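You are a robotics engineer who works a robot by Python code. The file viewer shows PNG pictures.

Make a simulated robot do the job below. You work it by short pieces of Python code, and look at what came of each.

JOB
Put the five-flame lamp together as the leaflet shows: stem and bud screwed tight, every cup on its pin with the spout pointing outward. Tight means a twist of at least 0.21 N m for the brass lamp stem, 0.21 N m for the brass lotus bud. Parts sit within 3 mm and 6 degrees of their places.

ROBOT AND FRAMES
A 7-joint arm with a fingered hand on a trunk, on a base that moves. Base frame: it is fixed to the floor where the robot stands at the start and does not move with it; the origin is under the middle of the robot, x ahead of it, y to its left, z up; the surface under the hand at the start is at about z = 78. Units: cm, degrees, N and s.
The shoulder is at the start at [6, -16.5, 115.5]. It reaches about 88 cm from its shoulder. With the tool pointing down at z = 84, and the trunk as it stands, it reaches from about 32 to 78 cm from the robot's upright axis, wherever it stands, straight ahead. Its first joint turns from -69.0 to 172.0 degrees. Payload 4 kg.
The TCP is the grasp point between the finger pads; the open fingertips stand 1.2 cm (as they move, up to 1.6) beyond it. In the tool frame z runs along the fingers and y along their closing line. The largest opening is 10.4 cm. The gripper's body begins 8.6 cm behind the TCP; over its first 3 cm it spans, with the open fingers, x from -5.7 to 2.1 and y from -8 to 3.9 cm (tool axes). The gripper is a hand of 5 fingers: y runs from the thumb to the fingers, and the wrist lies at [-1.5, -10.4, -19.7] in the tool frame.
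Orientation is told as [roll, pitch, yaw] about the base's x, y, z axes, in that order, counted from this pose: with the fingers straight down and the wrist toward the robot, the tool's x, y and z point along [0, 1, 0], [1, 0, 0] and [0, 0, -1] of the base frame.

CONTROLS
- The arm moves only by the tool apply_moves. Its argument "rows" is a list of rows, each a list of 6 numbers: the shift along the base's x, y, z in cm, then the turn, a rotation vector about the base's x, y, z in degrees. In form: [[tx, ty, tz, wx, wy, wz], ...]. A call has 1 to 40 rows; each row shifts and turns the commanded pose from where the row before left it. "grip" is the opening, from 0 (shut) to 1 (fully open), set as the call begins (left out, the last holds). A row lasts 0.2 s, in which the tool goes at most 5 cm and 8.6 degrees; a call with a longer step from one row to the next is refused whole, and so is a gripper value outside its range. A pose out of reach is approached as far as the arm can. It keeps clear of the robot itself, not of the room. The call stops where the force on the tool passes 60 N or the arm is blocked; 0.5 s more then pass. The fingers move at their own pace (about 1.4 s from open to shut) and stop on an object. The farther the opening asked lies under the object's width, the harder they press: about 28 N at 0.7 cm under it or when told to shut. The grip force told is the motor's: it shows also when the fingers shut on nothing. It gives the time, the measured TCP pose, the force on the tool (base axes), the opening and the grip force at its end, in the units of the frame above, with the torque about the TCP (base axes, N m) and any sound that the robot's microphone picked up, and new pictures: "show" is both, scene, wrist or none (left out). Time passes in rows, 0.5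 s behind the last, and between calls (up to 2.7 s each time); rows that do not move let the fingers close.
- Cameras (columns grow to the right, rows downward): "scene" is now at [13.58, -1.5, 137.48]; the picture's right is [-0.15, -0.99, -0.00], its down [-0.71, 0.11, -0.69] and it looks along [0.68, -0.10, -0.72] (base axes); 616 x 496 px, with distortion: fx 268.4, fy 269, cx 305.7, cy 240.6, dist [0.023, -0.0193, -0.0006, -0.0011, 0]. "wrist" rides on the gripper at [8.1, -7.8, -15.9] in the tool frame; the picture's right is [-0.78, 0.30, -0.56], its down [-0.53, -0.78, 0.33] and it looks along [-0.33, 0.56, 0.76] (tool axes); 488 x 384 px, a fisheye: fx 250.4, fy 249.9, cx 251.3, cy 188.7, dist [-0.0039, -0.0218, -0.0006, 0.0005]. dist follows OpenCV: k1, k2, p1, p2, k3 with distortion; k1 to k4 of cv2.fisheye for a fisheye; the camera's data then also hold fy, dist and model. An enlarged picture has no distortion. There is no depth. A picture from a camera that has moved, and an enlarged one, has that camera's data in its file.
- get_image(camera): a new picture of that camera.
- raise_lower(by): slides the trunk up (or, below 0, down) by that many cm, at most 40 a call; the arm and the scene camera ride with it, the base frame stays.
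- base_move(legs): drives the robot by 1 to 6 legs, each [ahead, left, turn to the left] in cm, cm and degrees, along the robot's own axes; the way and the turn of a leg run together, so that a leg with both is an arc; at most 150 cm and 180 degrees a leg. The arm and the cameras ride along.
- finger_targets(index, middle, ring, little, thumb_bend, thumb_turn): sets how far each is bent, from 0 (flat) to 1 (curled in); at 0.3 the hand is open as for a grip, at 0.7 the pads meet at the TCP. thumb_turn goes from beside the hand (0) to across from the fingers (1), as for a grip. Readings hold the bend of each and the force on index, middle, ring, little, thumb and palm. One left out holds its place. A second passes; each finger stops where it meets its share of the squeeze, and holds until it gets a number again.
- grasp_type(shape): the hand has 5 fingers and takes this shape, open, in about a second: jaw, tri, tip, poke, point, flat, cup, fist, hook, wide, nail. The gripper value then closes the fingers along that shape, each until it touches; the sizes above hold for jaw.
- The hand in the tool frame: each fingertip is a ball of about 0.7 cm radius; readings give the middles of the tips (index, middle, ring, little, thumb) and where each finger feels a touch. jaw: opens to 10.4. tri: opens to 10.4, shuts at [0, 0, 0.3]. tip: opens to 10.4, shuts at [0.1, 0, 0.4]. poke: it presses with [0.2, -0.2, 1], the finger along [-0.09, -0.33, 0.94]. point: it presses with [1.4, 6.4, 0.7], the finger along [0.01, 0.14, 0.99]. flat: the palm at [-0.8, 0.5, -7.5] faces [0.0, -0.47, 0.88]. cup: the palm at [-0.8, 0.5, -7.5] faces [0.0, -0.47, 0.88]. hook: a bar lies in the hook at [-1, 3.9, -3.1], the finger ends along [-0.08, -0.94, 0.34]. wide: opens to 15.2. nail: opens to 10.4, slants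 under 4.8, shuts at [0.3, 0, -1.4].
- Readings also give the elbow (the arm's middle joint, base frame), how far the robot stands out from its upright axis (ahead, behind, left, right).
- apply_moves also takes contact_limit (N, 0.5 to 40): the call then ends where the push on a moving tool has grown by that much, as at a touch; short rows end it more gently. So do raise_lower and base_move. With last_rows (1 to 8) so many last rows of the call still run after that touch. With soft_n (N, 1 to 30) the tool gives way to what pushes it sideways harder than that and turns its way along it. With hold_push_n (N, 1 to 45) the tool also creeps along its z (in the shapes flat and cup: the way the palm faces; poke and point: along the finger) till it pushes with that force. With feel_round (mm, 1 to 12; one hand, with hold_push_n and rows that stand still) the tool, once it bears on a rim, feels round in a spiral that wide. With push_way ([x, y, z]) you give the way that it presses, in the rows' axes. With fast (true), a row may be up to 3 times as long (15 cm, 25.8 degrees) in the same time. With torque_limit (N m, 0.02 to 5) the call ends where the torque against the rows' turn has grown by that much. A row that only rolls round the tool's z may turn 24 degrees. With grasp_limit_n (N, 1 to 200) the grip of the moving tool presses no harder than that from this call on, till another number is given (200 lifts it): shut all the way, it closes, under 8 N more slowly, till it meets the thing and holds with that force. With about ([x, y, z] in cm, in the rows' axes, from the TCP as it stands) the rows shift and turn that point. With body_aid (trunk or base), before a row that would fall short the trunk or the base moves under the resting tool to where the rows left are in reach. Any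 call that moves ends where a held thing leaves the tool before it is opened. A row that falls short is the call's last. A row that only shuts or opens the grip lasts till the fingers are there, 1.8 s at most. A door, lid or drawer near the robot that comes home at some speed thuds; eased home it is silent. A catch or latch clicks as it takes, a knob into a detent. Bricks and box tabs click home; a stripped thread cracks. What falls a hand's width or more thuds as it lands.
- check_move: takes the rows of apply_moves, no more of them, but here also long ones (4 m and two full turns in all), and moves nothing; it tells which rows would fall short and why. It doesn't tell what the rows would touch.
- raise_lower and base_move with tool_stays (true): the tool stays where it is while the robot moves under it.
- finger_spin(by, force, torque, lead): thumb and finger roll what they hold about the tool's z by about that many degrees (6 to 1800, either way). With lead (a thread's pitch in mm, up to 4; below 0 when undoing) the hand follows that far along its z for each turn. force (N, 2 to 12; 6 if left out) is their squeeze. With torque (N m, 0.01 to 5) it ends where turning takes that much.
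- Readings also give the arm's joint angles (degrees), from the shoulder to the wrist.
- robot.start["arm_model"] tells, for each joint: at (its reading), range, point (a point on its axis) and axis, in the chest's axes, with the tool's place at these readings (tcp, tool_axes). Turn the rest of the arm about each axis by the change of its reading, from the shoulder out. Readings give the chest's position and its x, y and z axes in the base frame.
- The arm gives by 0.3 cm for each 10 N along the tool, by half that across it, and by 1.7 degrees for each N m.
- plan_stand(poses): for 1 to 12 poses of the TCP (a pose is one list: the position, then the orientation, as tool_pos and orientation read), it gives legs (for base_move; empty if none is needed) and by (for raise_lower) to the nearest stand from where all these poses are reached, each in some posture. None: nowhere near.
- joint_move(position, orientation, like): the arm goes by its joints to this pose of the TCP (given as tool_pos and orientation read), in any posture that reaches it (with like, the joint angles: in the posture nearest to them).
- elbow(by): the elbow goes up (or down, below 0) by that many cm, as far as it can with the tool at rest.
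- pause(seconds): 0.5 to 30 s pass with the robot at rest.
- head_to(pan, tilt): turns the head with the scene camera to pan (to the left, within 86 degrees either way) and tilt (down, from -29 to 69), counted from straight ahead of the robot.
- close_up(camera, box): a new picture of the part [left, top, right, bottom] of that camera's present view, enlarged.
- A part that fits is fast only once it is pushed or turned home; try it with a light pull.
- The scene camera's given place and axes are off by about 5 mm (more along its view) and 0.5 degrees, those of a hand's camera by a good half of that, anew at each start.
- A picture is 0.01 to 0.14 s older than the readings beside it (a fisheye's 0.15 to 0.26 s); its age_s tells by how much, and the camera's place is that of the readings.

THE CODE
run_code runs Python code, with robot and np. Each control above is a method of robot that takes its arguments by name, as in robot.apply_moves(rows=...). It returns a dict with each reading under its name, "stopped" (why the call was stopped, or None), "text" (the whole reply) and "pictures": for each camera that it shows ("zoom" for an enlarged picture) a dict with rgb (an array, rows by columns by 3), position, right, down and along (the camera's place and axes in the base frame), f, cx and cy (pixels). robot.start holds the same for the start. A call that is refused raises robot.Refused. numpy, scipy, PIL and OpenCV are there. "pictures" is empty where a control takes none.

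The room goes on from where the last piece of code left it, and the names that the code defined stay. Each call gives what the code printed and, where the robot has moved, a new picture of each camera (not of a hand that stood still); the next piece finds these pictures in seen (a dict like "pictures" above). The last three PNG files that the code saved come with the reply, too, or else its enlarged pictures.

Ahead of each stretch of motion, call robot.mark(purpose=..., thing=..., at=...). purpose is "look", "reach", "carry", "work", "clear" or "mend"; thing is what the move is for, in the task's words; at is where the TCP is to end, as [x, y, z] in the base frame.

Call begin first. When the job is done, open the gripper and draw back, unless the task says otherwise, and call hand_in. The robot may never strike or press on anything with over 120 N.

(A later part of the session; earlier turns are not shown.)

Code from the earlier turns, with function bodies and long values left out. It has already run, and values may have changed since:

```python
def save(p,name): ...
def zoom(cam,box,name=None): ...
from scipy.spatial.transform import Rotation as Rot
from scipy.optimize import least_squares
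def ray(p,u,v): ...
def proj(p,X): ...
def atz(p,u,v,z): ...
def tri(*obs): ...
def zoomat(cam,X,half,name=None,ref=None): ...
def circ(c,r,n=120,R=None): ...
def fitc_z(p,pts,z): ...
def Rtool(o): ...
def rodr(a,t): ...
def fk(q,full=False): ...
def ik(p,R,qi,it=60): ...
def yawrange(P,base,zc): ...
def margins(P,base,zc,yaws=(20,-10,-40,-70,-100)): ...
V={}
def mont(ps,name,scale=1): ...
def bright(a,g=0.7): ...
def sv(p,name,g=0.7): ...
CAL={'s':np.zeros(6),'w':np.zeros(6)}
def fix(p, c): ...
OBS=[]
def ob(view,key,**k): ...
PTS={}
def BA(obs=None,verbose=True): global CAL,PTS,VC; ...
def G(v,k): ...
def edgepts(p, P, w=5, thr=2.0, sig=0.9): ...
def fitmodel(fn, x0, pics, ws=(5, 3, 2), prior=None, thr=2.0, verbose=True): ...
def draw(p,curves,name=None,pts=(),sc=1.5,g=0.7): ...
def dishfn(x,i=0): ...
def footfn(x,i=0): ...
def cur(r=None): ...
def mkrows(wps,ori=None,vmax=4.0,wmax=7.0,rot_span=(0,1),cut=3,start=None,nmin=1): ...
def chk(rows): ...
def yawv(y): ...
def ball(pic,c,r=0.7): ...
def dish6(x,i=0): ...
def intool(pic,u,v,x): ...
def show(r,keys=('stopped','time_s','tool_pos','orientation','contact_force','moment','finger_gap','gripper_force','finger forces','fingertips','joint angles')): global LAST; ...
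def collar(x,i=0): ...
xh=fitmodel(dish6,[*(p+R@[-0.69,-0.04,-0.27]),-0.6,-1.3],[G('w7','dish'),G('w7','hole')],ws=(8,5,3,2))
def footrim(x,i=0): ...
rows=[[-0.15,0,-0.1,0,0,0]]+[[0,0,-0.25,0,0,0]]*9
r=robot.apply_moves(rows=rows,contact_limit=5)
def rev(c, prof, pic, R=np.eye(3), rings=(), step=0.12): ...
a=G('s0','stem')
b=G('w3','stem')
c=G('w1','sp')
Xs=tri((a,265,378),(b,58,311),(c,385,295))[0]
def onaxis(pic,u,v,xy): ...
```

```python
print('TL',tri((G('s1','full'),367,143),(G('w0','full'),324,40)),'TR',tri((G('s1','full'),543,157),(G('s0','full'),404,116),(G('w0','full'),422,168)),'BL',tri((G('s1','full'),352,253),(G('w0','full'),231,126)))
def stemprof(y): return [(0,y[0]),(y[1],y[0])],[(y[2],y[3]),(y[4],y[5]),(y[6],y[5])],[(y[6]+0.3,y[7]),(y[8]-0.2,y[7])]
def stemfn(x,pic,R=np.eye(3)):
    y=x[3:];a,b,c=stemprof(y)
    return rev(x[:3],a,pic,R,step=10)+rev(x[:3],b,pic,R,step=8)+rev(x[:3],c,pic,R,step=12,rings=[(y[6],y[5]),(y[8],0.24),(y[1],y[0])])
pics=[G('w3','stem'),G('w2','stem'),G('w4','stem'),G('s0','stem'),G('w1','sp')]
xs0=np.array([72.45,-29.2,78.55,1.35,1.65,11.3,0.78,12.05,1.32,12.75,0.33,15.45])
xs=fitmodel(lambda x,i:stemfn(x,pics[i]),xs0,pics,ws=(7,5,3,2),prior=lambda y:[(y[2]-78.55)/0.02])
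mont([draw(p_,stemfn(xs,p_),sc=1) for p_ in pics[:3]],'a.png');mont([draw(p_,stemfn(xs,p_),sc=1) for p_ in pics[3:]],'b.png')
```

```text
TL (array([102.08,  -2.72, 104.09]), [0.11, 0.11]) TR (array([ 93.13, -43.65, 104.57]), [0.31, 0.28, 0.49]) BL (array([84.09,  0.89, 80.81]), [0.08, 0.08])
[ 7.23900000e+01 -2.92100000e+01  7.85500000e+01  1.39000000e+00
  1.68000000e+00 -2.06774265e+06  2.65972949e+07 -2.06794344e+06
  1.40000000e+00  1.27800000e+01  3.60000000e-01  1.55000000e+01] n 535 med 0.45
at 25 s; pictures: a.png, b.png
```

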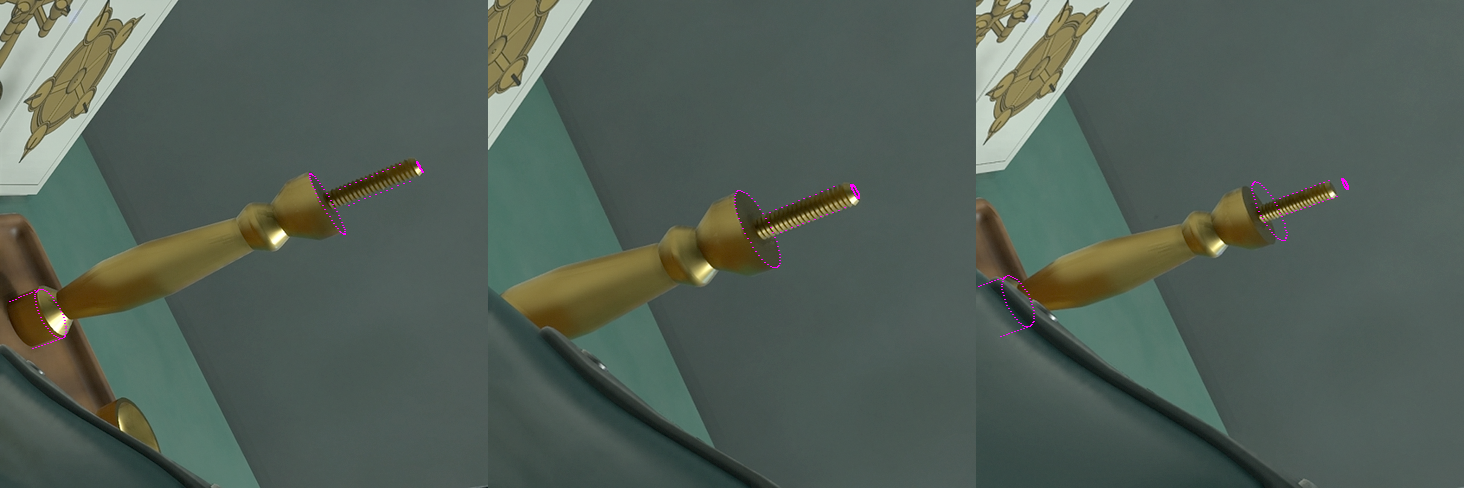

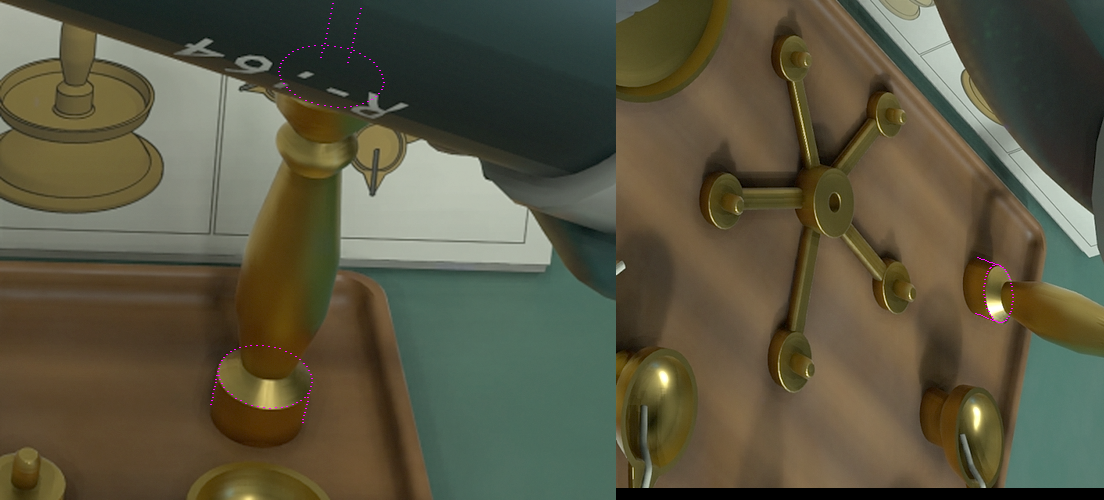

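```python
xs[5:8]=[11.3,0.78,12.05]
V['s8']['stem']=zoom('scene',[468,225,540,290])
mont([draw(G('s8','stem'),stemfn(xs,G('s8','stem')),sc=1),draw(G('s3','full'),stemfn(xs,G('s3','full')),sc=4)[950:1300,1800:2200],draw(G('w4','full'),stemfn(xs,G('w4','full')),sc=4)[520:870,1450:1850]],'a.png')
for k in [('w2','stem'),('w3','stem'),('w4','stem'),('w4','full')]: print({a:b for a,b in V[k[0]][k[1]].items() if a not in('rgb','_g')})
```

```text
{'position': array([ 78.69,  13.99, 102.12]), 'right': array([-0.4614, -0.6895,  0.5583]), 'down': array([-0.8861,  0.3259, -0.3297]), 'along': array([ 0.0452, -0.6468, -0.7613]), 'f': 1085.4, 'cx': -531.4, 'cy': 376.6, 'age_s': 0.214}
{'position': array([78.8 , 13.75, 95.49]), 'right': array([-0.4699, -0.685 ,  0.5567]), 'down': array([-0.8815,  0.3306, -0.3373]), 'along': array([ 0.047 , -0.6492, -0.7591]), 'f': 753.6, 'cx': -407.4, 'cy': 379.2, 'age_s': 0.226}
{'position': array([ 83.24,  29.12, 105.02]), 'right': array([-0.4654, -0.6905,  0.5539]), 'down': array([-0.8838,  0.3281, -0.3335]), 'along': array([ 0.0485, -0.6447, -0.7629]), 'f': 1093.2, 'cx': -574.1, 'cy': 327.6, 'age_s': 0.207}
{'position': array([ 83.24,  29.12, 105.02]), 'right': array([-0.4654, -0.6905,  0.5539]), 'down': array([-0.8838,  0.3281, -0.3335]), 'along': array([ 0.0485, -0.6447, -0.7629]), 'f': 250.4, 'cx': 251.3, 'cy': 188.7, 'fy': 249.9, 'dist': array([-0.0039, -0.0218, -0.0006,  0.0005]), 'model': 'fisheye', 'age_s': 0.207}
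at 25 s; pictures: a.png
```

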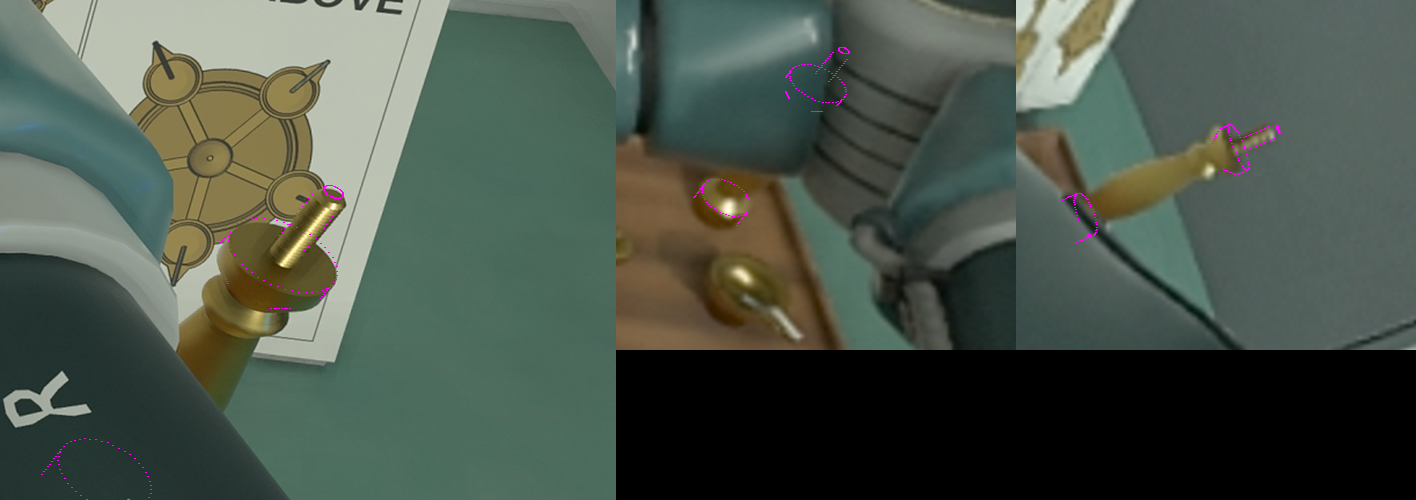

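```python
OBS[:]=[o for o in OBS if o[0]!='w4']
ob('w2','stem',stemtop=(366,193));ob('w3','stem',stemtop=(420,167));ob('s8','stem',stemtop=(331,197))
BA()
STEM=PTS['stemtop'].copy()
ex,ey=yawv(-25)
p,R=cur()
tgt=np.array([STEM[0],STEM[1],97.5])
rows=mkrows([p+[0,0,9],[74,0,99],tgt+[0,3,2],tgt],[0,0,-25],vmax=4.5,rot_span=(0.15,0.9));chk(rows)
robot.mark(purpose='clear',thing='drip dish of the lamp',at=(p+[0,0,6]).round(1).tolist())
r=robot.apply_moves(rows=[[0]*6],grip=0.93);show(r,('stopped','tool_pos','finger_gap','contact_force'))
```

```text
s [ 0.06  0.05 -0.39 -0.52 -0.13  0.02] [0.16 0.11 0.13 0.16 0.23 0.17]
w [ 0.02 -0.07 -0.1   0.2  -0.12 -0.1 ] [0.1  0.12 0.11 0.16 0.1  0.16]
A [77.42 -9.63 80.65] [0.11 0.09 0.22]
B [ 77.9  -18.08  80.66] [0.11 0.1  0.21]
C [ 69.99 -21.18  80.71] [0.11 0.09 0.21]
D [ 64.61 -14.65  80.7 ] [0.1  0.08 0.2 ]
E [69.22 -7.52 80.64] [0.1  0.08 0.21]
dish [76.45  2.45 79.3 ] [0.07 0.07 0.22]
dish2 [78.12 14.24 79.57] [0.1  0.09 0.2 ]
e1 [63.42  8.19 80.72] [0.09 0.07 0.21]
e2 [62.11  1.34 80.73] [0.08 0.07 0.2 ]
hub [ 71.84 -14.25  80.43] [0.1  0.09 0.21]
stemtop [ 72.52 -29.11  94.12] [0.1  0.13 0.2 ]
stud [83.59 27.24 84.71] [0.13 0.09 0.21]
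t1 [66.74  8.14 81.94] [0.09 0.07 0.21]
t2 [64.62 -0.77 82.01] [0.08 0.07 0.2 ]
t3 [57.24 -5.44 82.03] [0.09 0.08 0.2 ]
rms 0.57 []
18 rows; every row is in reach
fingertips at the last pose, as now bent (base frame): [[78.7, -31.2, 97.7], [77.7, -32.6, 97.3], [76.8, -34.1, 97.5], [75.7, -35.2, 99.4], [66.7, -26.3, 97.5]]
stopped: None | tool_pos: [83.61, 27.61, 83.29] | finger_gap: 14.05 | contact_force: [0.1, 0.6, -0.2]
  EXTRA ['mean force: [-0.02, 0.16, -0.05]', "joints allow a turn about the tool's z of: [70.0, -60.0]"]
at 26 s; pictures: scene, wrist
```

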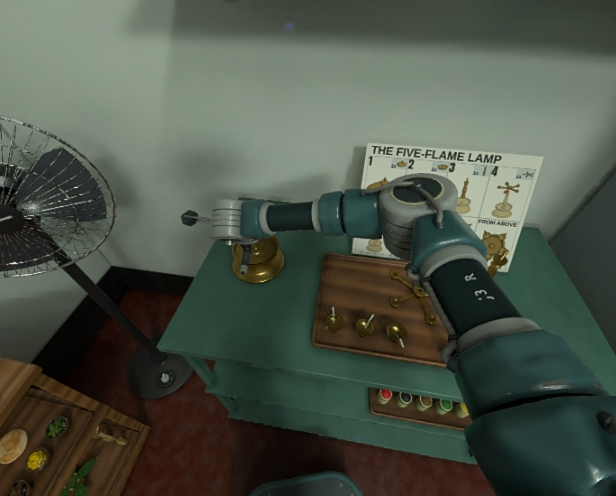

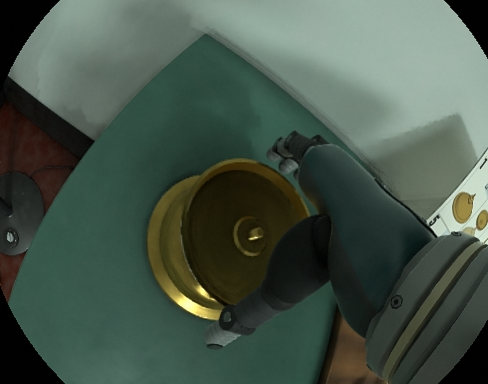

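```python
V['w9']={'hole':zoom('wrist',[220,200,285,265]),'dish':zoom('wrist',[140,140,330,330])};V['s9']={'dish':zoom('scene',[222,216,296,286])}
p,R=cur()
rows=mkrows([p+[0,0,9],[74,0,99],tgt+[0,3,2],tgt],[0,0,-25],vmax=4.5,rot_span=(0.15,0.9))
robot.mark(purpose='reach',thing='brass lamp stem',at=[float(STEM[0]),float(STEM[1]),91.3])
r=robot.apply_moves(rows=rows,grip=0.93);show(r)
r=robot.grasp_type(shape='tip');show(r);print(r['bend'],r['elbow'])
```

```text
stopped: None | time_s: 30.6 | tool_pos: [72.53, -29.01, 97.5] | orientation: [-0.1, 0.0, -25.0] | contact_force: [-0.3, 0.1, -1.1] | moment: [0.01, 0.03, -0.01] | finger_gap: 14.05 | gripper_force: 0.0 | finger forces: [0.0, 0.1, 0.1, 0.0, 0.0, 0.0] | fingertips: [[0.62, 7.71, -1.05], [-1.09, 7.79, -0.87], [-2.66, 7.87, -1.23], [-4.43, 7.32, -3.33], [-0.01, -7.89, -1.0]] | joint angles: [100.7, 96.0, -95.3, 109.6, -116.7, 70.0, -130.8]
  EXTRA ["joints allow a turn about the tool's z of: [320.0, -20.0]"]
stopped: None | time_s: 31.5 | tool_pos: [72.51, -29.01, 97.48] | orientation: [-0.1, 0.0, -25.0] | contact_force: [-0.8, 0.2, 0.0] | moment: [-0.01, -0.03, 0.0] | finger_gap: 9.82 | gripper_force: 0.1 | finger forces: [0.0, 0.1, 0.1, 0.1, 0.0, 0.0] | fingertips: [[0.02, 5.78, 0.19], [-0.98, -0.22, -4.18], [-2.54, -0.64, -5.19], [-3.68, -0.89, -5.64], [-0.04, -6.11, 0.15]] | joint angles: [100.7, 96.0, -95.3, 109.6, -116.8, 70.0, -130.7]
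[0.31, 0.89, 0.93, 0.92, 0.29, 0.97] [31.93, -34.87, 114.72]
at 32 s; pictures: scene, wrist, 102_zoom.png, 103_zoom.png, 104_zoom.png
```

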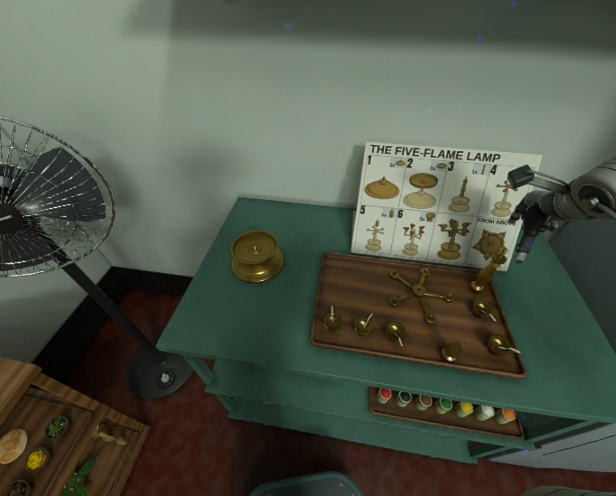

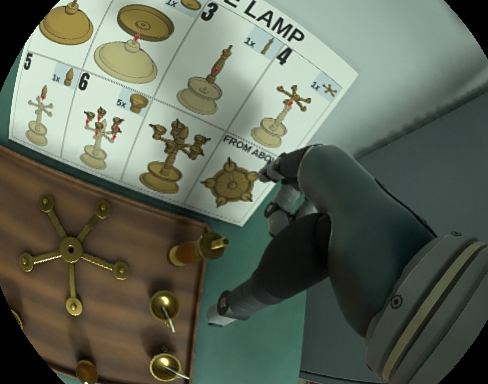

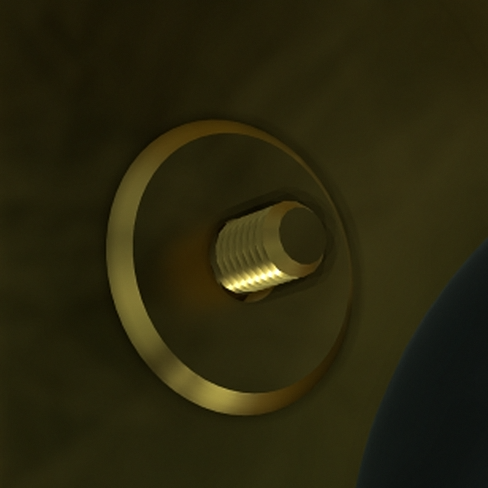

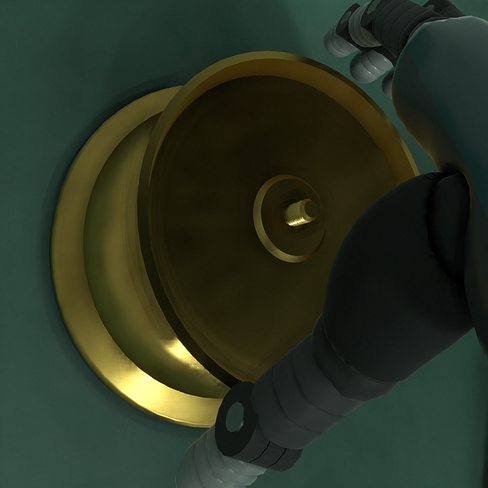

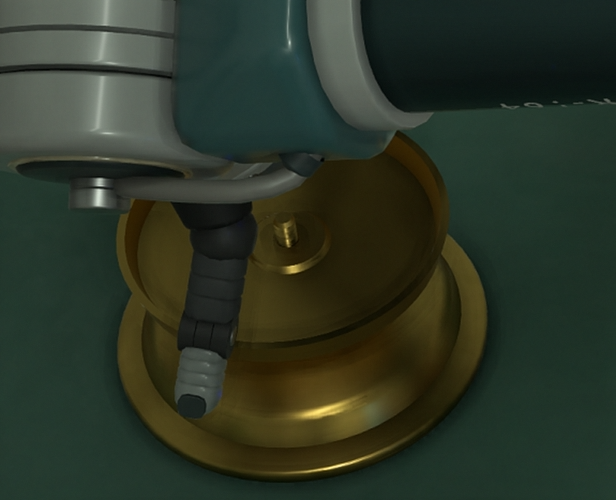

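```python
V['wa']={'full':seen['wrist']};V['sa']={'full':seen['scene']}
V['wa']['stem']=zoom('wrist',[162,210,238,286]);V['wa']['sp']=zoom('wrist',[12,190,142,322]);V['wa']['c45']=zoom('wrist',[120,284,220,384]);V['wa']['bud']=zoom('wrist',[55,324,115,384])
V['sa']['stem']=zoom('scene',[458,238,528,296]);V['sa']['sp']=zoom('scene',[378,262,460,328]);V['sa']['c45']=zoom('scene',[455,296,525,364]);V['sa']['bud']=zoom('scene',[426,334,476,374]);V['sa']['lamp']=zoom('scene',[222,226,292,286])
V['sa']['c12']=zoom('scene',[316,298,382,346]);V['sa']['c3']=zoom('scene',[372,312,422,352])
B=lambda v,k:bright(V[v][k]['rgb'])
mont([B('wa','stem'),B('sa','stem'),B('w9','hole')],'a.png');mont([B('wa','sp'),B('sa','sp'),B('wa','bud')],'b.png');mont([B('wa','c45'),B('sa','c45'),B('sa','lamp')],'c.png')
```

```text
at 32 s; pictures: a.png, b.png, c.png
```

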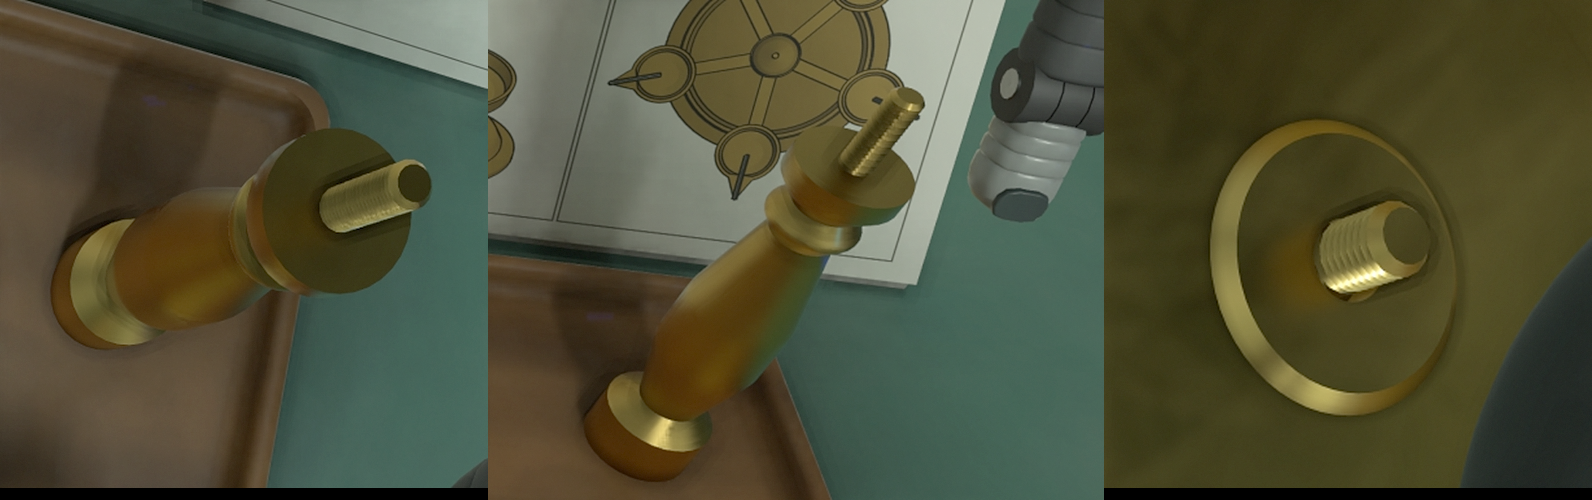

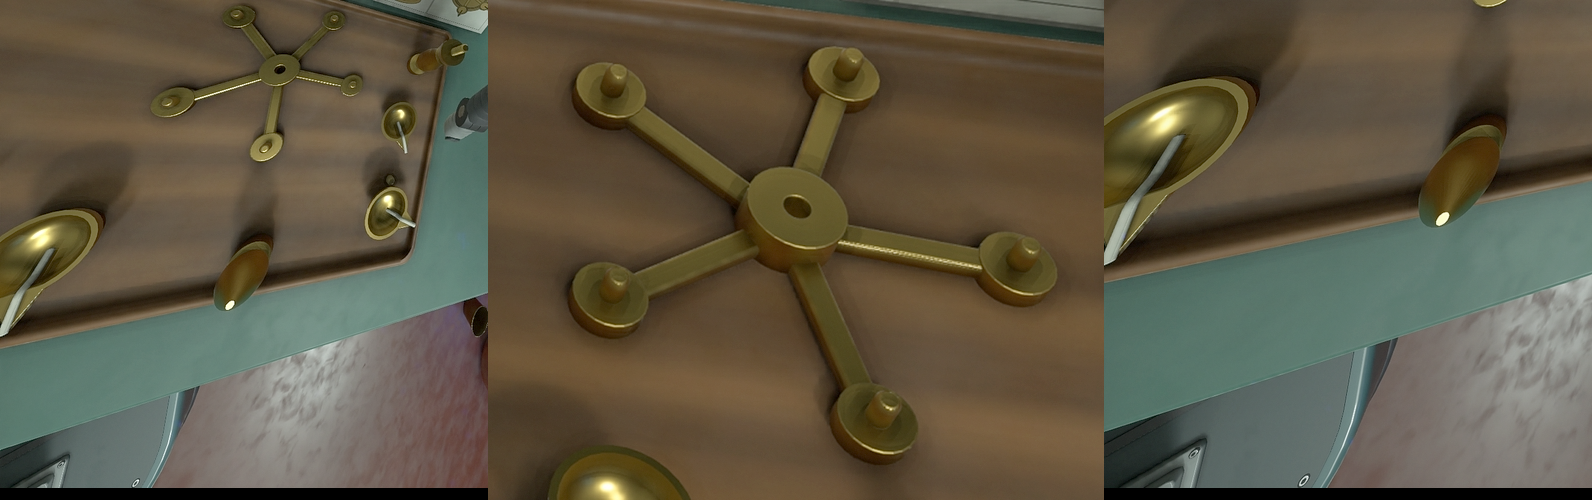

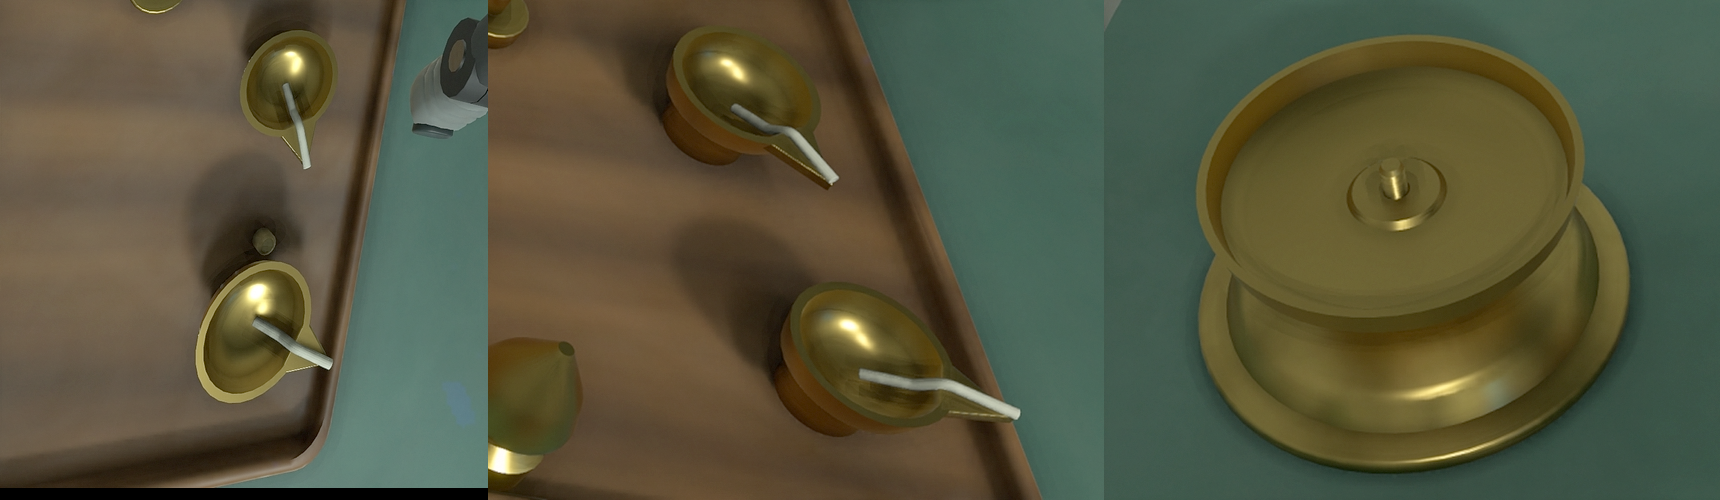

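```python
V['wa']['tiny']=zoom('wrist',[145,325,187,367]);V['wa']['hub']=zoom('wrist',[40,215,105,280])
mont([B('wa','tiny'),B('wa','hub'),B('sa','bud')],'a.png')
ob('wa','stem',stemtop=(413,184));ob('sa','stem',stemtop=(909-488,96));ob('w9','hole',stud=(1406-1104,235));ob('sa','lamp',stud=(1392-1104,164))
ob('sa','sp',hub=(797-488,207),A=(616-488,71),B=(851-488,55),C=(1028-488,245),D=(889-488,399),E=(617-488,276))
ob('wa','sp',hub=(280,69))
ob('wa','c45',t4=(307,166),e4=(286,85),t5=(331,364),e5=(255,321));ob('sa','c45',t4=(835-488,180),e4=(734-488,107),t5=(1018-488,414),e5=(861-488,373),budtop=(566-488,348))
ob('s0','c45',t4=(322,190),e4=(248,143),t5=(457,375),e5=(325,367));ob('s0','bud',budtop=(313,131));ob('wa','bud',budtop=(1442-1104,219))
BA();print({k:v.round(2) for k,v in VC.items()})
print(atz(G('wa','c45'),263,241,78.9))
```

```text
s [ 0.24  0.07 -0.39 -0.53  0.06  0.02] [0.15 0.09 0.09 0.12 0.21 0.16]
w [ 0.03 -0.08 -0.06  0.2  -0.12 -0.06] [0.09 0.1  0.07 0.14 0.1  0.15]
A [77.47 -9.65 80.64] [0.11 0.09 0.22]
B [ 77.95 -18.11  80.64] [0.11 0.1  0.21]
C [ 70.04 -21.21  80.67] [0.09 0.09 0.21]
D [ 64.67 -14.69  80.68] [0.09 0.08 0.2 ]
E [69.27 -7.55 80.61] [0.09 0.08 0.2 ]
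budtop [ 56.05 -15.48  85.27] [0.09 0.07 0.2 ]
dish [76.48  2.44 79.32] [0.07 0.08 0.2 ]
dish2 [78.18 14.22 79.55] [0.09 0.09 0.2 ]
e1 [63.47  8.17 80.68] [0.08 0.08 0.2 ]
e2 [62.15  1.32 80.7 ] [0.08 0.07 0.2 ]
e4 [ 65.43 -26.71  80.79] [0.09 0.09 0.21]
e5 [ 56.98 -26.26  80.75] [0.09 0.08 0.2 ]
hub [ 71.88 -14.28  80.4 ] [0.09 0.08 0.2 ]
stemtop [ 72.51 -29.17  94.07] [0.08 0.09 0.19]
stud [83.66 27.23 84.7 ] [0.1  0.08 0.2 ]
t1 [66.78  8.12 81.9 ] [0.08 0.08 0.2 ]
t2 [64.66 -0.79 81.98] [0.08 0.07 0.2 ]
t3 [57.27 -5.46 82.  ] [0.08 0.08 0.2 ]
t4 [ 62.28 -27.66  81.97] [0.09 0.08 0.2 ]
t5 [ 55.24 -29.05  82.03] [0.09 0.08 0.2 ]
rms 0.6 []
{'s0': array([-0.01,  0.02, -0.04,  0.01, -0.  , -0.  ]), 's1': array([-0.  , -0.01, -0.  , -0.  ,  0.  ,  0.  ]), 's4': array([ 0.01,  0.  ,  0.03, -0.  , -0.  ,  0.  ]), 's8': array([ 0.,  0., -0.,  0., -0., -0.]), 'sa': array([ 0.  , -0.01,  0.01, -0.01,  0.01,  0.  ]), 'w0': array([ 0.02, -0.01, -0.  , -0.01, -0.01, -0.  ]), 'w1': array([-0.01,  0.05, -0.01,  0.05,  0.  , -0.01]), 'w2': array([ 0.03,  0.01,  0.  ,  0.01, -0.03,  0.01]), 'w3': array([-0.02, -0.02,  0.01, -0.01,  0.01,  0.01]), 'w5': array([ 0.01,  0.  ,  0.  ,  0.02, -0.08, -0.01]), 'w6': array([-0.01,  0.01, -0.  ,  0.01,  0.02,  0.01]), 'w9': array([-0.01, -0.02,  0.  , -0.05,  0.03, -0.  ]), 'wa': array([-0.01, -0.01, -0.01, -0.01,  0.01, -0.01])}
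[ 59.12012999 -26.76022295  78.9       ]
at 32 s; pictures: a.png
```

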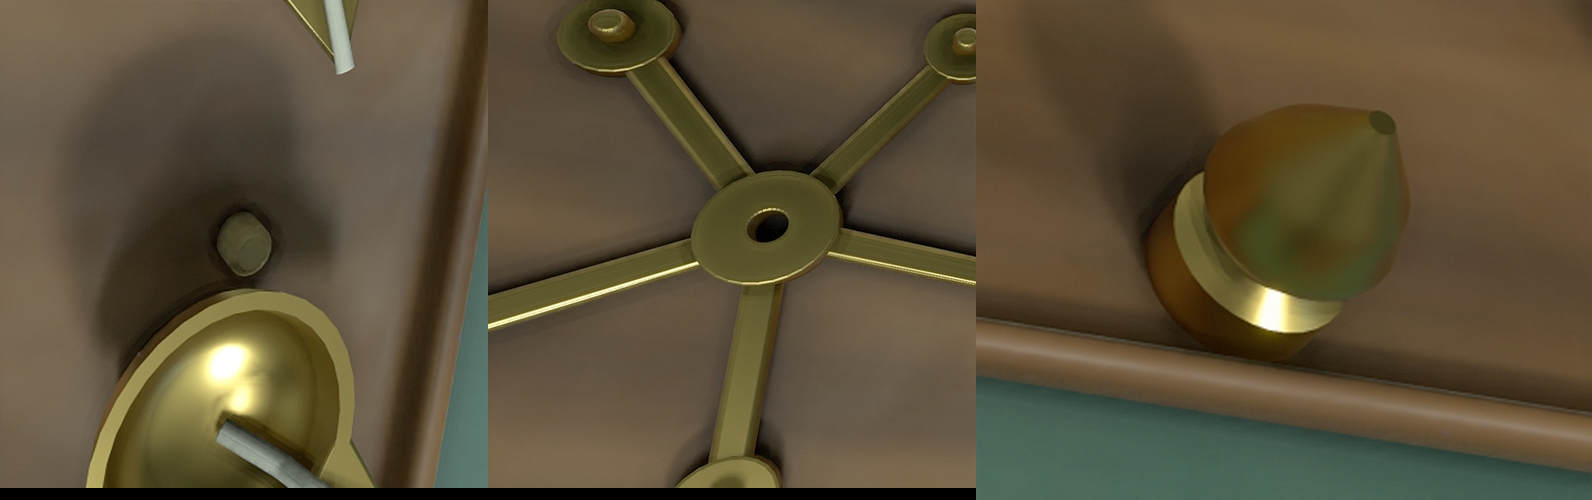

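```python
pics=[G('wa','stem'),G('sa','stem'),G('w3','stem'),G('w2','stem')]
xs[:3]=[72.51,-29.17,78.6]
xs=fitmodel(lambda x,i:stemfn(x,pics[i]),xs,pics,ws=(5,3,2),prior=lambda y:np.r_[(y[2]-78.6)/0.02,(y[5:8]-[11.3,0.78,12.05])/0.05])
tgt=np.array([xs[0],xs[1],91.75])
r=robot.apply_moves(rows=mkrows([tgt],[0,0,-25],vmax=1.5)+[[0]*6],grip=0.42);show(r)
V['wb']={'stem':zoom('wrist',[190,170,310,290])};V['sb']={'stem':zoom('scene',[458,228,538,296])}
p,R=cur();tips=p+np.array(LAST['fingertips'])@R.T;print(tips[[0,4]].round(2))
mont([draw(G(*k),stemfn(xs,G(*k))+[ball(G(*k),t) for t in tips[[0,1,4]]],sc=1.3) for k in [('wb','stem'),('sb','stem')]],'a.png')
```

```text
[ 72.54 -29.19  78.6    1.4    1.85  11.28   0.81  12.06   1.4   12.77
   0.39  15.49] n 683 med 0.29
stopped: None | time_s: 33.1 | tool_pos: [72.43, -29.06, 91.92] | orientation: [-0.1, 0.1, -25.0] | contact_force: [-0.5, -0.1, 0.0] | moment: [0.01, 0.02, -0.04] | finger_gap: 4.35 | gripper_force: 0.0 | finger forces: [0.0, 0.0, 0.1, 0.1, 0.1, 0.0] | fingertips: [[-0.02, 2.87, 0.37], [-0.94, -0.41, -4.69], [-2.53, -0.73, -5.55], [-3.75, -0.83, -6.06], [-0.05, -3.0, 0.26]] | joint angles: [94.9, 96.1, -99.8, 109.5, -121.6, 61.3, -125.8]
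  EXTRA ["joints allow a turn about the tool's z of: [320.0, -20.0]"]
[[ 75.02 -30.29  91.55]
 [ 69.69 -27.84  91.67]]
at 33 s; pictures: scene, wrist, a.png
```

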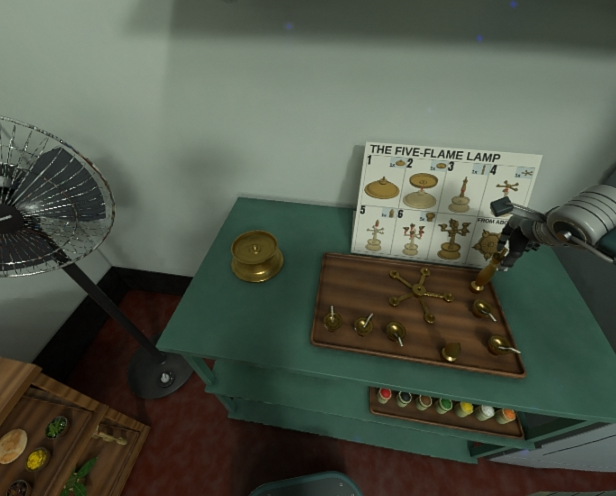

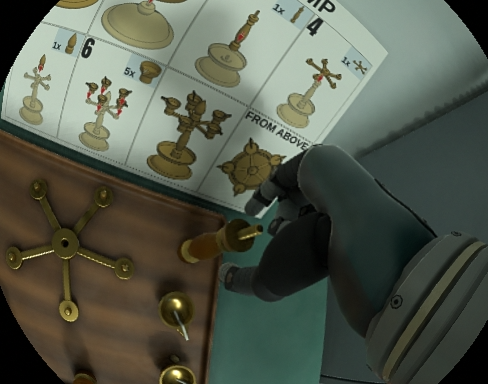

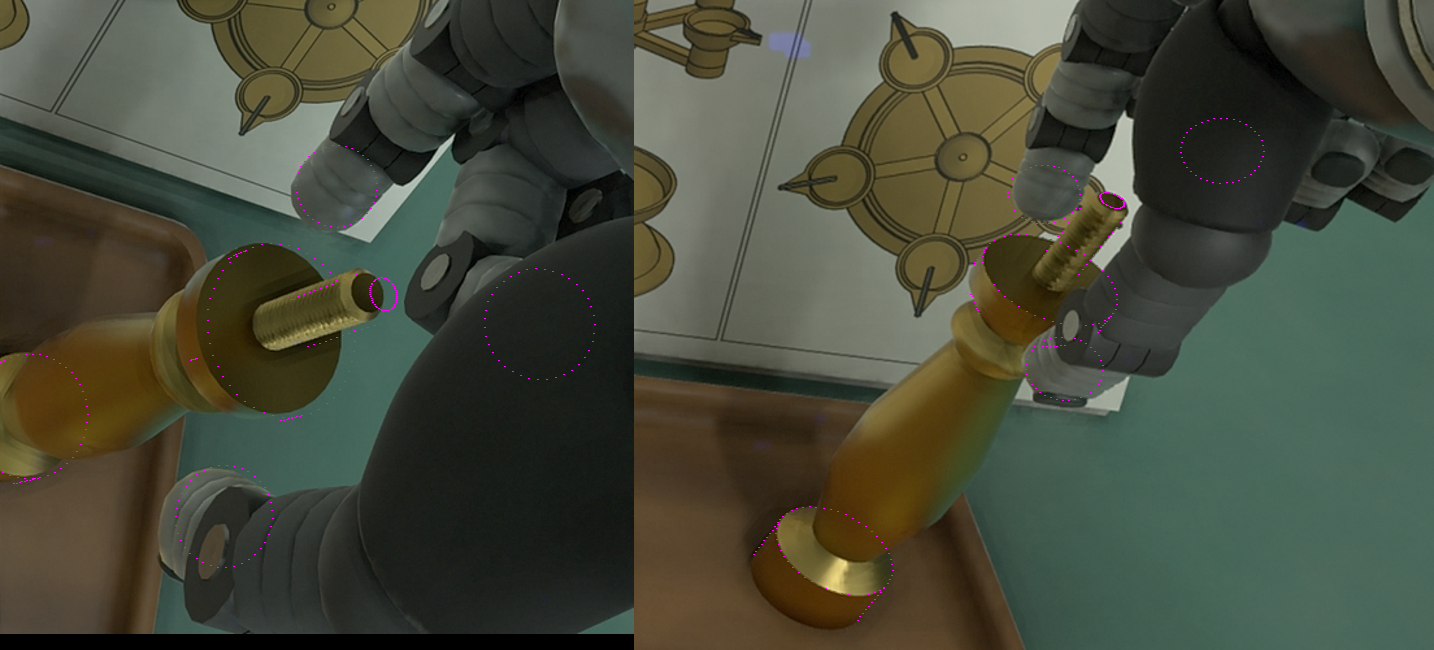

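```python
import inspect
VP=[.12,.12,.12,.08,.08,.08]
def BA(obs=None,verbose=True):
    global CAL,PTS,VC
    obs=obs or OBS
    names=sorted({o[2] for o in obs});views=sorted({o[0] for o in obs})
    X0=[PTS[n] if n in PTS else tri(*[(fix(V[v][k],CAL[v[0]]),u,w) for v,k,m,u,w in obs if m==n])[0] for n in names]
    x0=np.r_[CAL['s'],CAL['w'],np.zeros(6*len(views)),np.ravel(X0)]
    def res(x):
        c={'s':x[:6],'w':x[6:12]};vc=x[12:12+6*len(views)].reshape(-1,6);X=x[12+6*len(views):].reshape(-1,3)
        r=[x[:3]/0.4,x[3:6]/0.4,x[6:9]/0.25,x[9:12]/0.25,(vc/VP).ravel()]
        cache={}
        for v,k,n,u,w in obs:
            if (v,k) not in cache: cache[v,k]=fix(V[v][k],c[v[0]]+vc[views.index(v)])
            r.append((proj(cache[v,k],X[names.index(n)])[0]-[u,w])/1.0)
        return np.concatenate(r)
    s=least_squares(res,x0,loss='soft_l1',f_scale=2)
    CAL={'s':s.x[:6],'w':s.x[6:12]};X=s.x[12+6*len(views):].reshape(-1,3)
    VC=dict(zip(views,s.x[12:12+6*len(views)].reshape(-1,6)))
    PTS=dict(zip(names,X))
    C=np.linalg.inv(s.jac.T@s.jac);sd=np.sqrt(np.diag(C))
    rr=s.fun[12+6*len(views):].reshape(-1,2)
    print('s',CAL['s'].round(2),sd[:6].round(2));print('w',CAL['w'].round(2),sd[6:12].round(2))
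    if verbose:
        for i,n in enumerate(names): print(n,X[i].round(2),sd[12+6*len(views)+3*i:][:3].round(2))
    print('rms',np.sqrt((rr**2).mean()).round(2),[(o[:3],r.round(1)) for o,r in zip(obs,rr) if np.abs(r).max()>2.5])
V['wb']['sp']=zoom('wrist',[40,212,100,272]);V['wb']['c4']=zoom('wrist',[150,285,210,345])
mont([B('wb','stem'),B('wb','sp'),B('wb','c4')],'a.png')
def GT(v,k): return fix(V[v][k],CAL[v[0]])
pic=GT('wb','stem')
x=fitmodel(lambda x,i:stemfn(np.r_[x,xs[3:]],pic),xs[:3]+[0,0.1,-0.1],[pic],ws=(12,8,5,3,2))
print('collar mid in tool',(R.T@(x+[0,0,12.4]-p)).round(2))
draw(pic,stemfn(np.r_[x,xs[3:]],pic),'b.png');
```

```text
[ 72.64 -29.17  78.29] n 133 med 0.34
collar mid in tool [-0.01  0.23  1.22]
at 33 s; pictures: a.png, b.png
```

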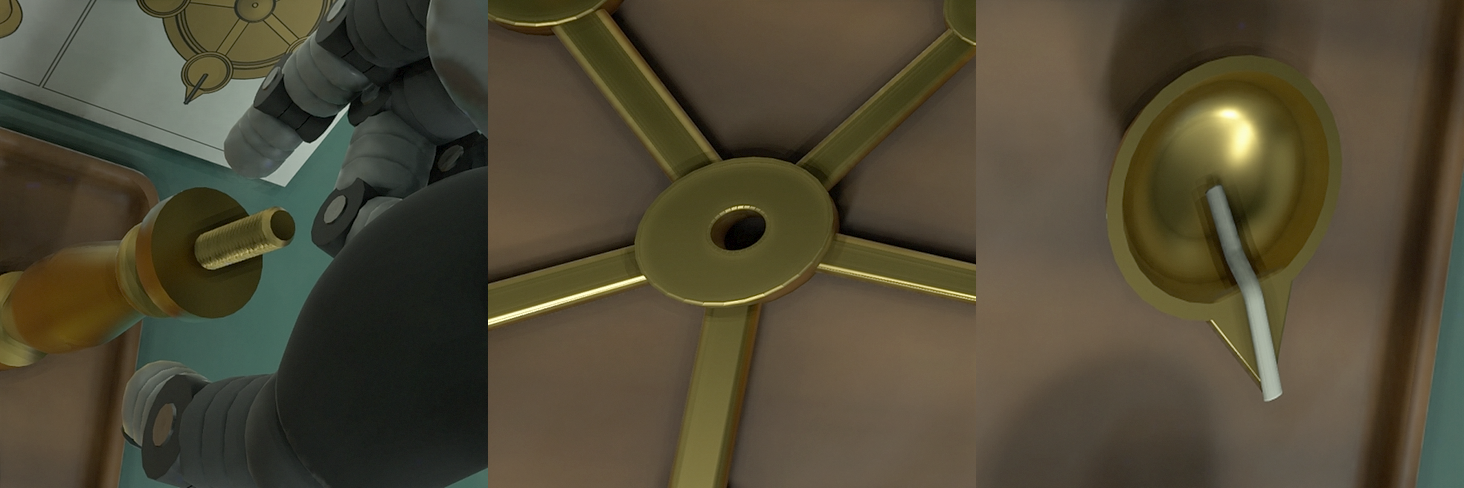

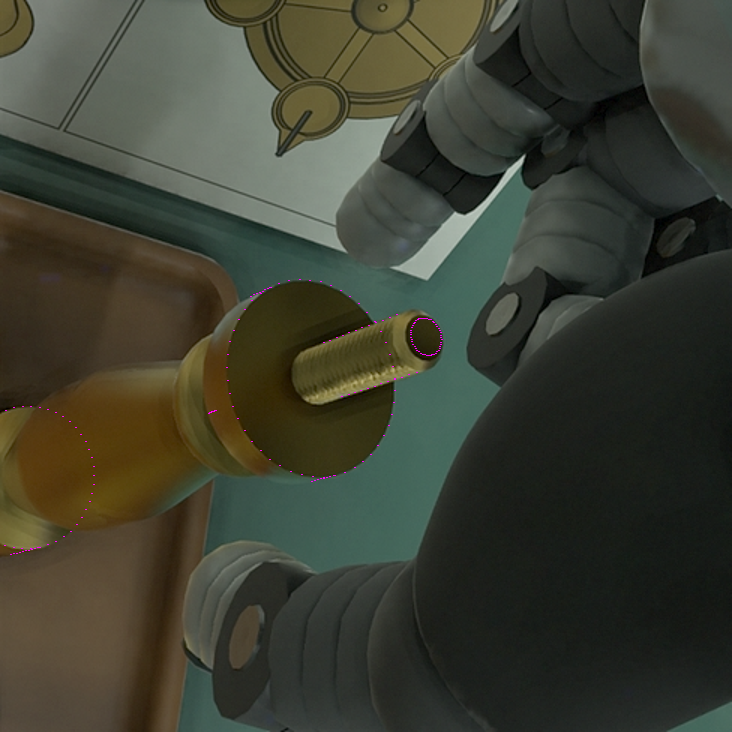

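```python
ob('wb','stem',stemtop=(282,225));ob('wb','sp',hub=(738-488,227.5));ob('wb','c4',t4=(1272-976,398),e4=(1215-976,189));ob('wa','hub',hub=(767-488,225));ob('sb','stem',stemtop=((1113-634)/1.3,204/1.3))
BA();print({k:v.round(2) for k,v in VC.items()})
pic=GT('wb','stem')
x=fitmodel(lambda x,i:stemfn(np.r_[x,xs[3:]],pic),x,[pic],ws=(5,3,2))
print('collar mid in tool',(R.T@(x+[0,0,12.4]-p)).round(2))
for zz in (78.45,78.55):
    x2=fitmodel(lambda x,i:stemfn(np.r_[x,zz,xs[3:]],pic),x[:2],[pic],ws=(8,5,3,2));print((R.T@(np.r_[x2,zz+12.4]-p)).round(2))
```

```text
s [ 0.18 -0.02 -0.3  -0.4   0.06  0.08] [0.16 0.12 0.11 0.16 0.22 0.18]
w [ 0.01 -0.17 -0.04  0.21 -0.07 -0.01] [0.13 0.12 0.1  0.16 0.12 0.17]
A [77.43 -9.64 80.53] [0.13 0.12 0.23]
B [ 77.91 -18.09  80.53] [0.14 0.12 0.23]
C [ 70.01 -21.19  80.55] [0.13 0.12 0.23]
D [ 64.64 -14.68  80.56] [0.12 0.11 0.22]
E [69.25 -7.55 80.5 ] [0.12 0.11 0.22]
budtop [ 56.03 -15.49  85.15] [0.12 0.11 0.22]
dish [76.47  2.44 79.2 ] [0.12 0.11 0.23]
dish2 [78.15 14.21 79.5 ] [0.13 0.12 0.22]
e1 [63.45  8.17 80.59] [0.12 0.11 0.22]
e2 [62.13  1.32 80.58] [0.11 0.11 0.22]
e4 [ 65.43 -26.74  80.62] [0.13 0.12 0.23]
e5 [ 56.96 -26.25  80.63] [0.13 0.12 0.22]
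hub [ 71.84 -14.26  80.3 ] [0.12 0.11 0.22]
stemtop [ 72.49 -29.18  93.9 ] [0.12 0.12 0.22]
stud [83.61 27.21 84.67] [0.14 0.12 0.23]
t1 [66.76  8.12 81.81] [0.12 0.11 0.22]
t2 [64.64 -0.79 81.86] [0.11 0.11 0.22]
t3 [57.27 -5.47 81.86] [0.12 0.11 0.22]
t4 [ 62.23 -27.61  81.87] [0.13 0.12 0.22]
t5 [ 55.22 -29.04  81.9 ] [0.13 0.12 0.22]
rms 0.55 []
{'s0': array([-0.06,  0.01, -0.08,  0.02, -0.04,  0.  ]), 's1': array([-0.01, -0.  , -0.02, -0.02, -0.  , -0.  ]), 's4': array([ 0.02,  0.02,  0.11,  0.  , -0.  , -0.01]), 's8': array([ 0.,  0., -0.,  0., -0., -0.]), 'sa': array([ 0.04,  0.  , -0.02, -0.02,  0.06,  0.  ]), 'sb': array([ 0.02, -0.03, -0.01, -0.01, -0.01,  0.01]), 'w0': array([ 0.04, -0.01, -0.01, -0.01, -0.02,  0.  ]), 'w1': array([0.01, 0.08, 0.03, 0.06, 0.  , 0.01]), 'w2': array([ 0.05, -0.02,  0.03,  0.  , -0.04,  0.04]), 'w3': array([-0.04, -0.07,  0.03, -0.02,  0.03,  0.03]), 'w5': array([ 0.06,  0.01, -0.01,  0.  , -0.08, -0.04]), 'w6': array([-0.01, -0.  , -0.01, -0.01,  0.01,  0.  ]), 'w9': array([-0.03, -0.02,  0.01, -0.03,  0.04, -0.01]), 'wa': array([-0.06,  0.03, -0.05, -0.08,  0.02,  0.08]), 'wb': array([-0.01, -0.03, -0.03,  0.14,  0.03, -0.17])}
[ 72.6  -29.17  78.23] n 135 med 0.37
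collar mid in tool [-0.03  0.21  1.29]
[ 72.56 -29.04] n 142 med 0.51
[0.07 0.11 1.07]
[ 72.53 -28.97] n 144 med 0.77
[0.13 0.06 0.97]
at 33 s; pictures: none, as the robot has not moved
```

```python
d=R@np.array([0.03,0.22,0.85])
r=robot.apply_moves(rows=[[*(d/2),0,0,0]]*2);show(r,('tool_pos',))
r=robot.apply_moves(rows=[[0]*6]*2,grip=0.0,grasp_limit_n=18);show(r)
p,R=cur()
V['wc']={'stem':zoom('wrist',[180,170,300,290])};V['sc']={'stem':zoom('scene',[458,228,538,296])}
def stem5(x,pic): return stemfn(np.r_[x[:3],xs[3:]],pic,Rot.from_rotvec([x[3],x[4],0],degrees=True).as_matrix())
pic=GT('wc','stem')
x=fitmodel(lambda x,i:stem5(x,pic),[72.55,-29.15,78.4,0,0],[pic],ws=(12,8,5,3,2))
print('collar mid in tool',(R.T@(x[:3]+Rot.from_rotvec([x[3],x[4],0],degrees=True).apply([0,0,12.4])-p)).round(2))
mont([draw(GT(*k),stem5(x,GT(*k)),sc=1.3) for k in [('wc','stem'),('sc','stem')]],'a.png')
```

```text
tool_pos: [72.68, -29.21, 91.06]
  EXTRA ['touch: [-, [-0.4, 0.04, -2.63], -, -, -]', "joints allow a turn about the tool's z of: [320.0, -20.0]"]
stopped: None | time_s: 35.6 | tool_pos: [72.68, -29.22, 91.02] | orientation: [-0.1, 0.0, -25.0] | contact_force: [0.5, -0.3, -0.3] | moment: [-0.02, -0.02, -0.03] | finger_gap: 2.2 | gripper_force: 8.1 | finger forces: [7.7, 0.1, 0.0, 0.0, 7.6, 0.1] | fingertips: [[0.02, 1.73, 0.4], [-0.73, -0.33, -5.33], [-2.52, -0.65, -6.08], [-3.55, -0.67, -6.76], [0.02, -1.97, 0.23]] | joint angles: [93.9, 95.6, -100.5, 108.7, -122.4, 59.8, -125.1]
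  EXTRA ['mean force: [0.19, -0.27, 0.22]', 'touch: [[0.03, 1.28, 0.42], -, -, -, [0.07, -1.51, 0.26]]', "joints allow a turn about the tool's z of: [320.0, -20.0]"]
[ 7.245e+01 -2.933e+01  7.827e+01 -2.300e-01  2.000e-02] n 158 med 0.2
collar mid in tool [-0.15 -0.18  0.35]
at 36 s; pictures: scene, wrist, a.png
```

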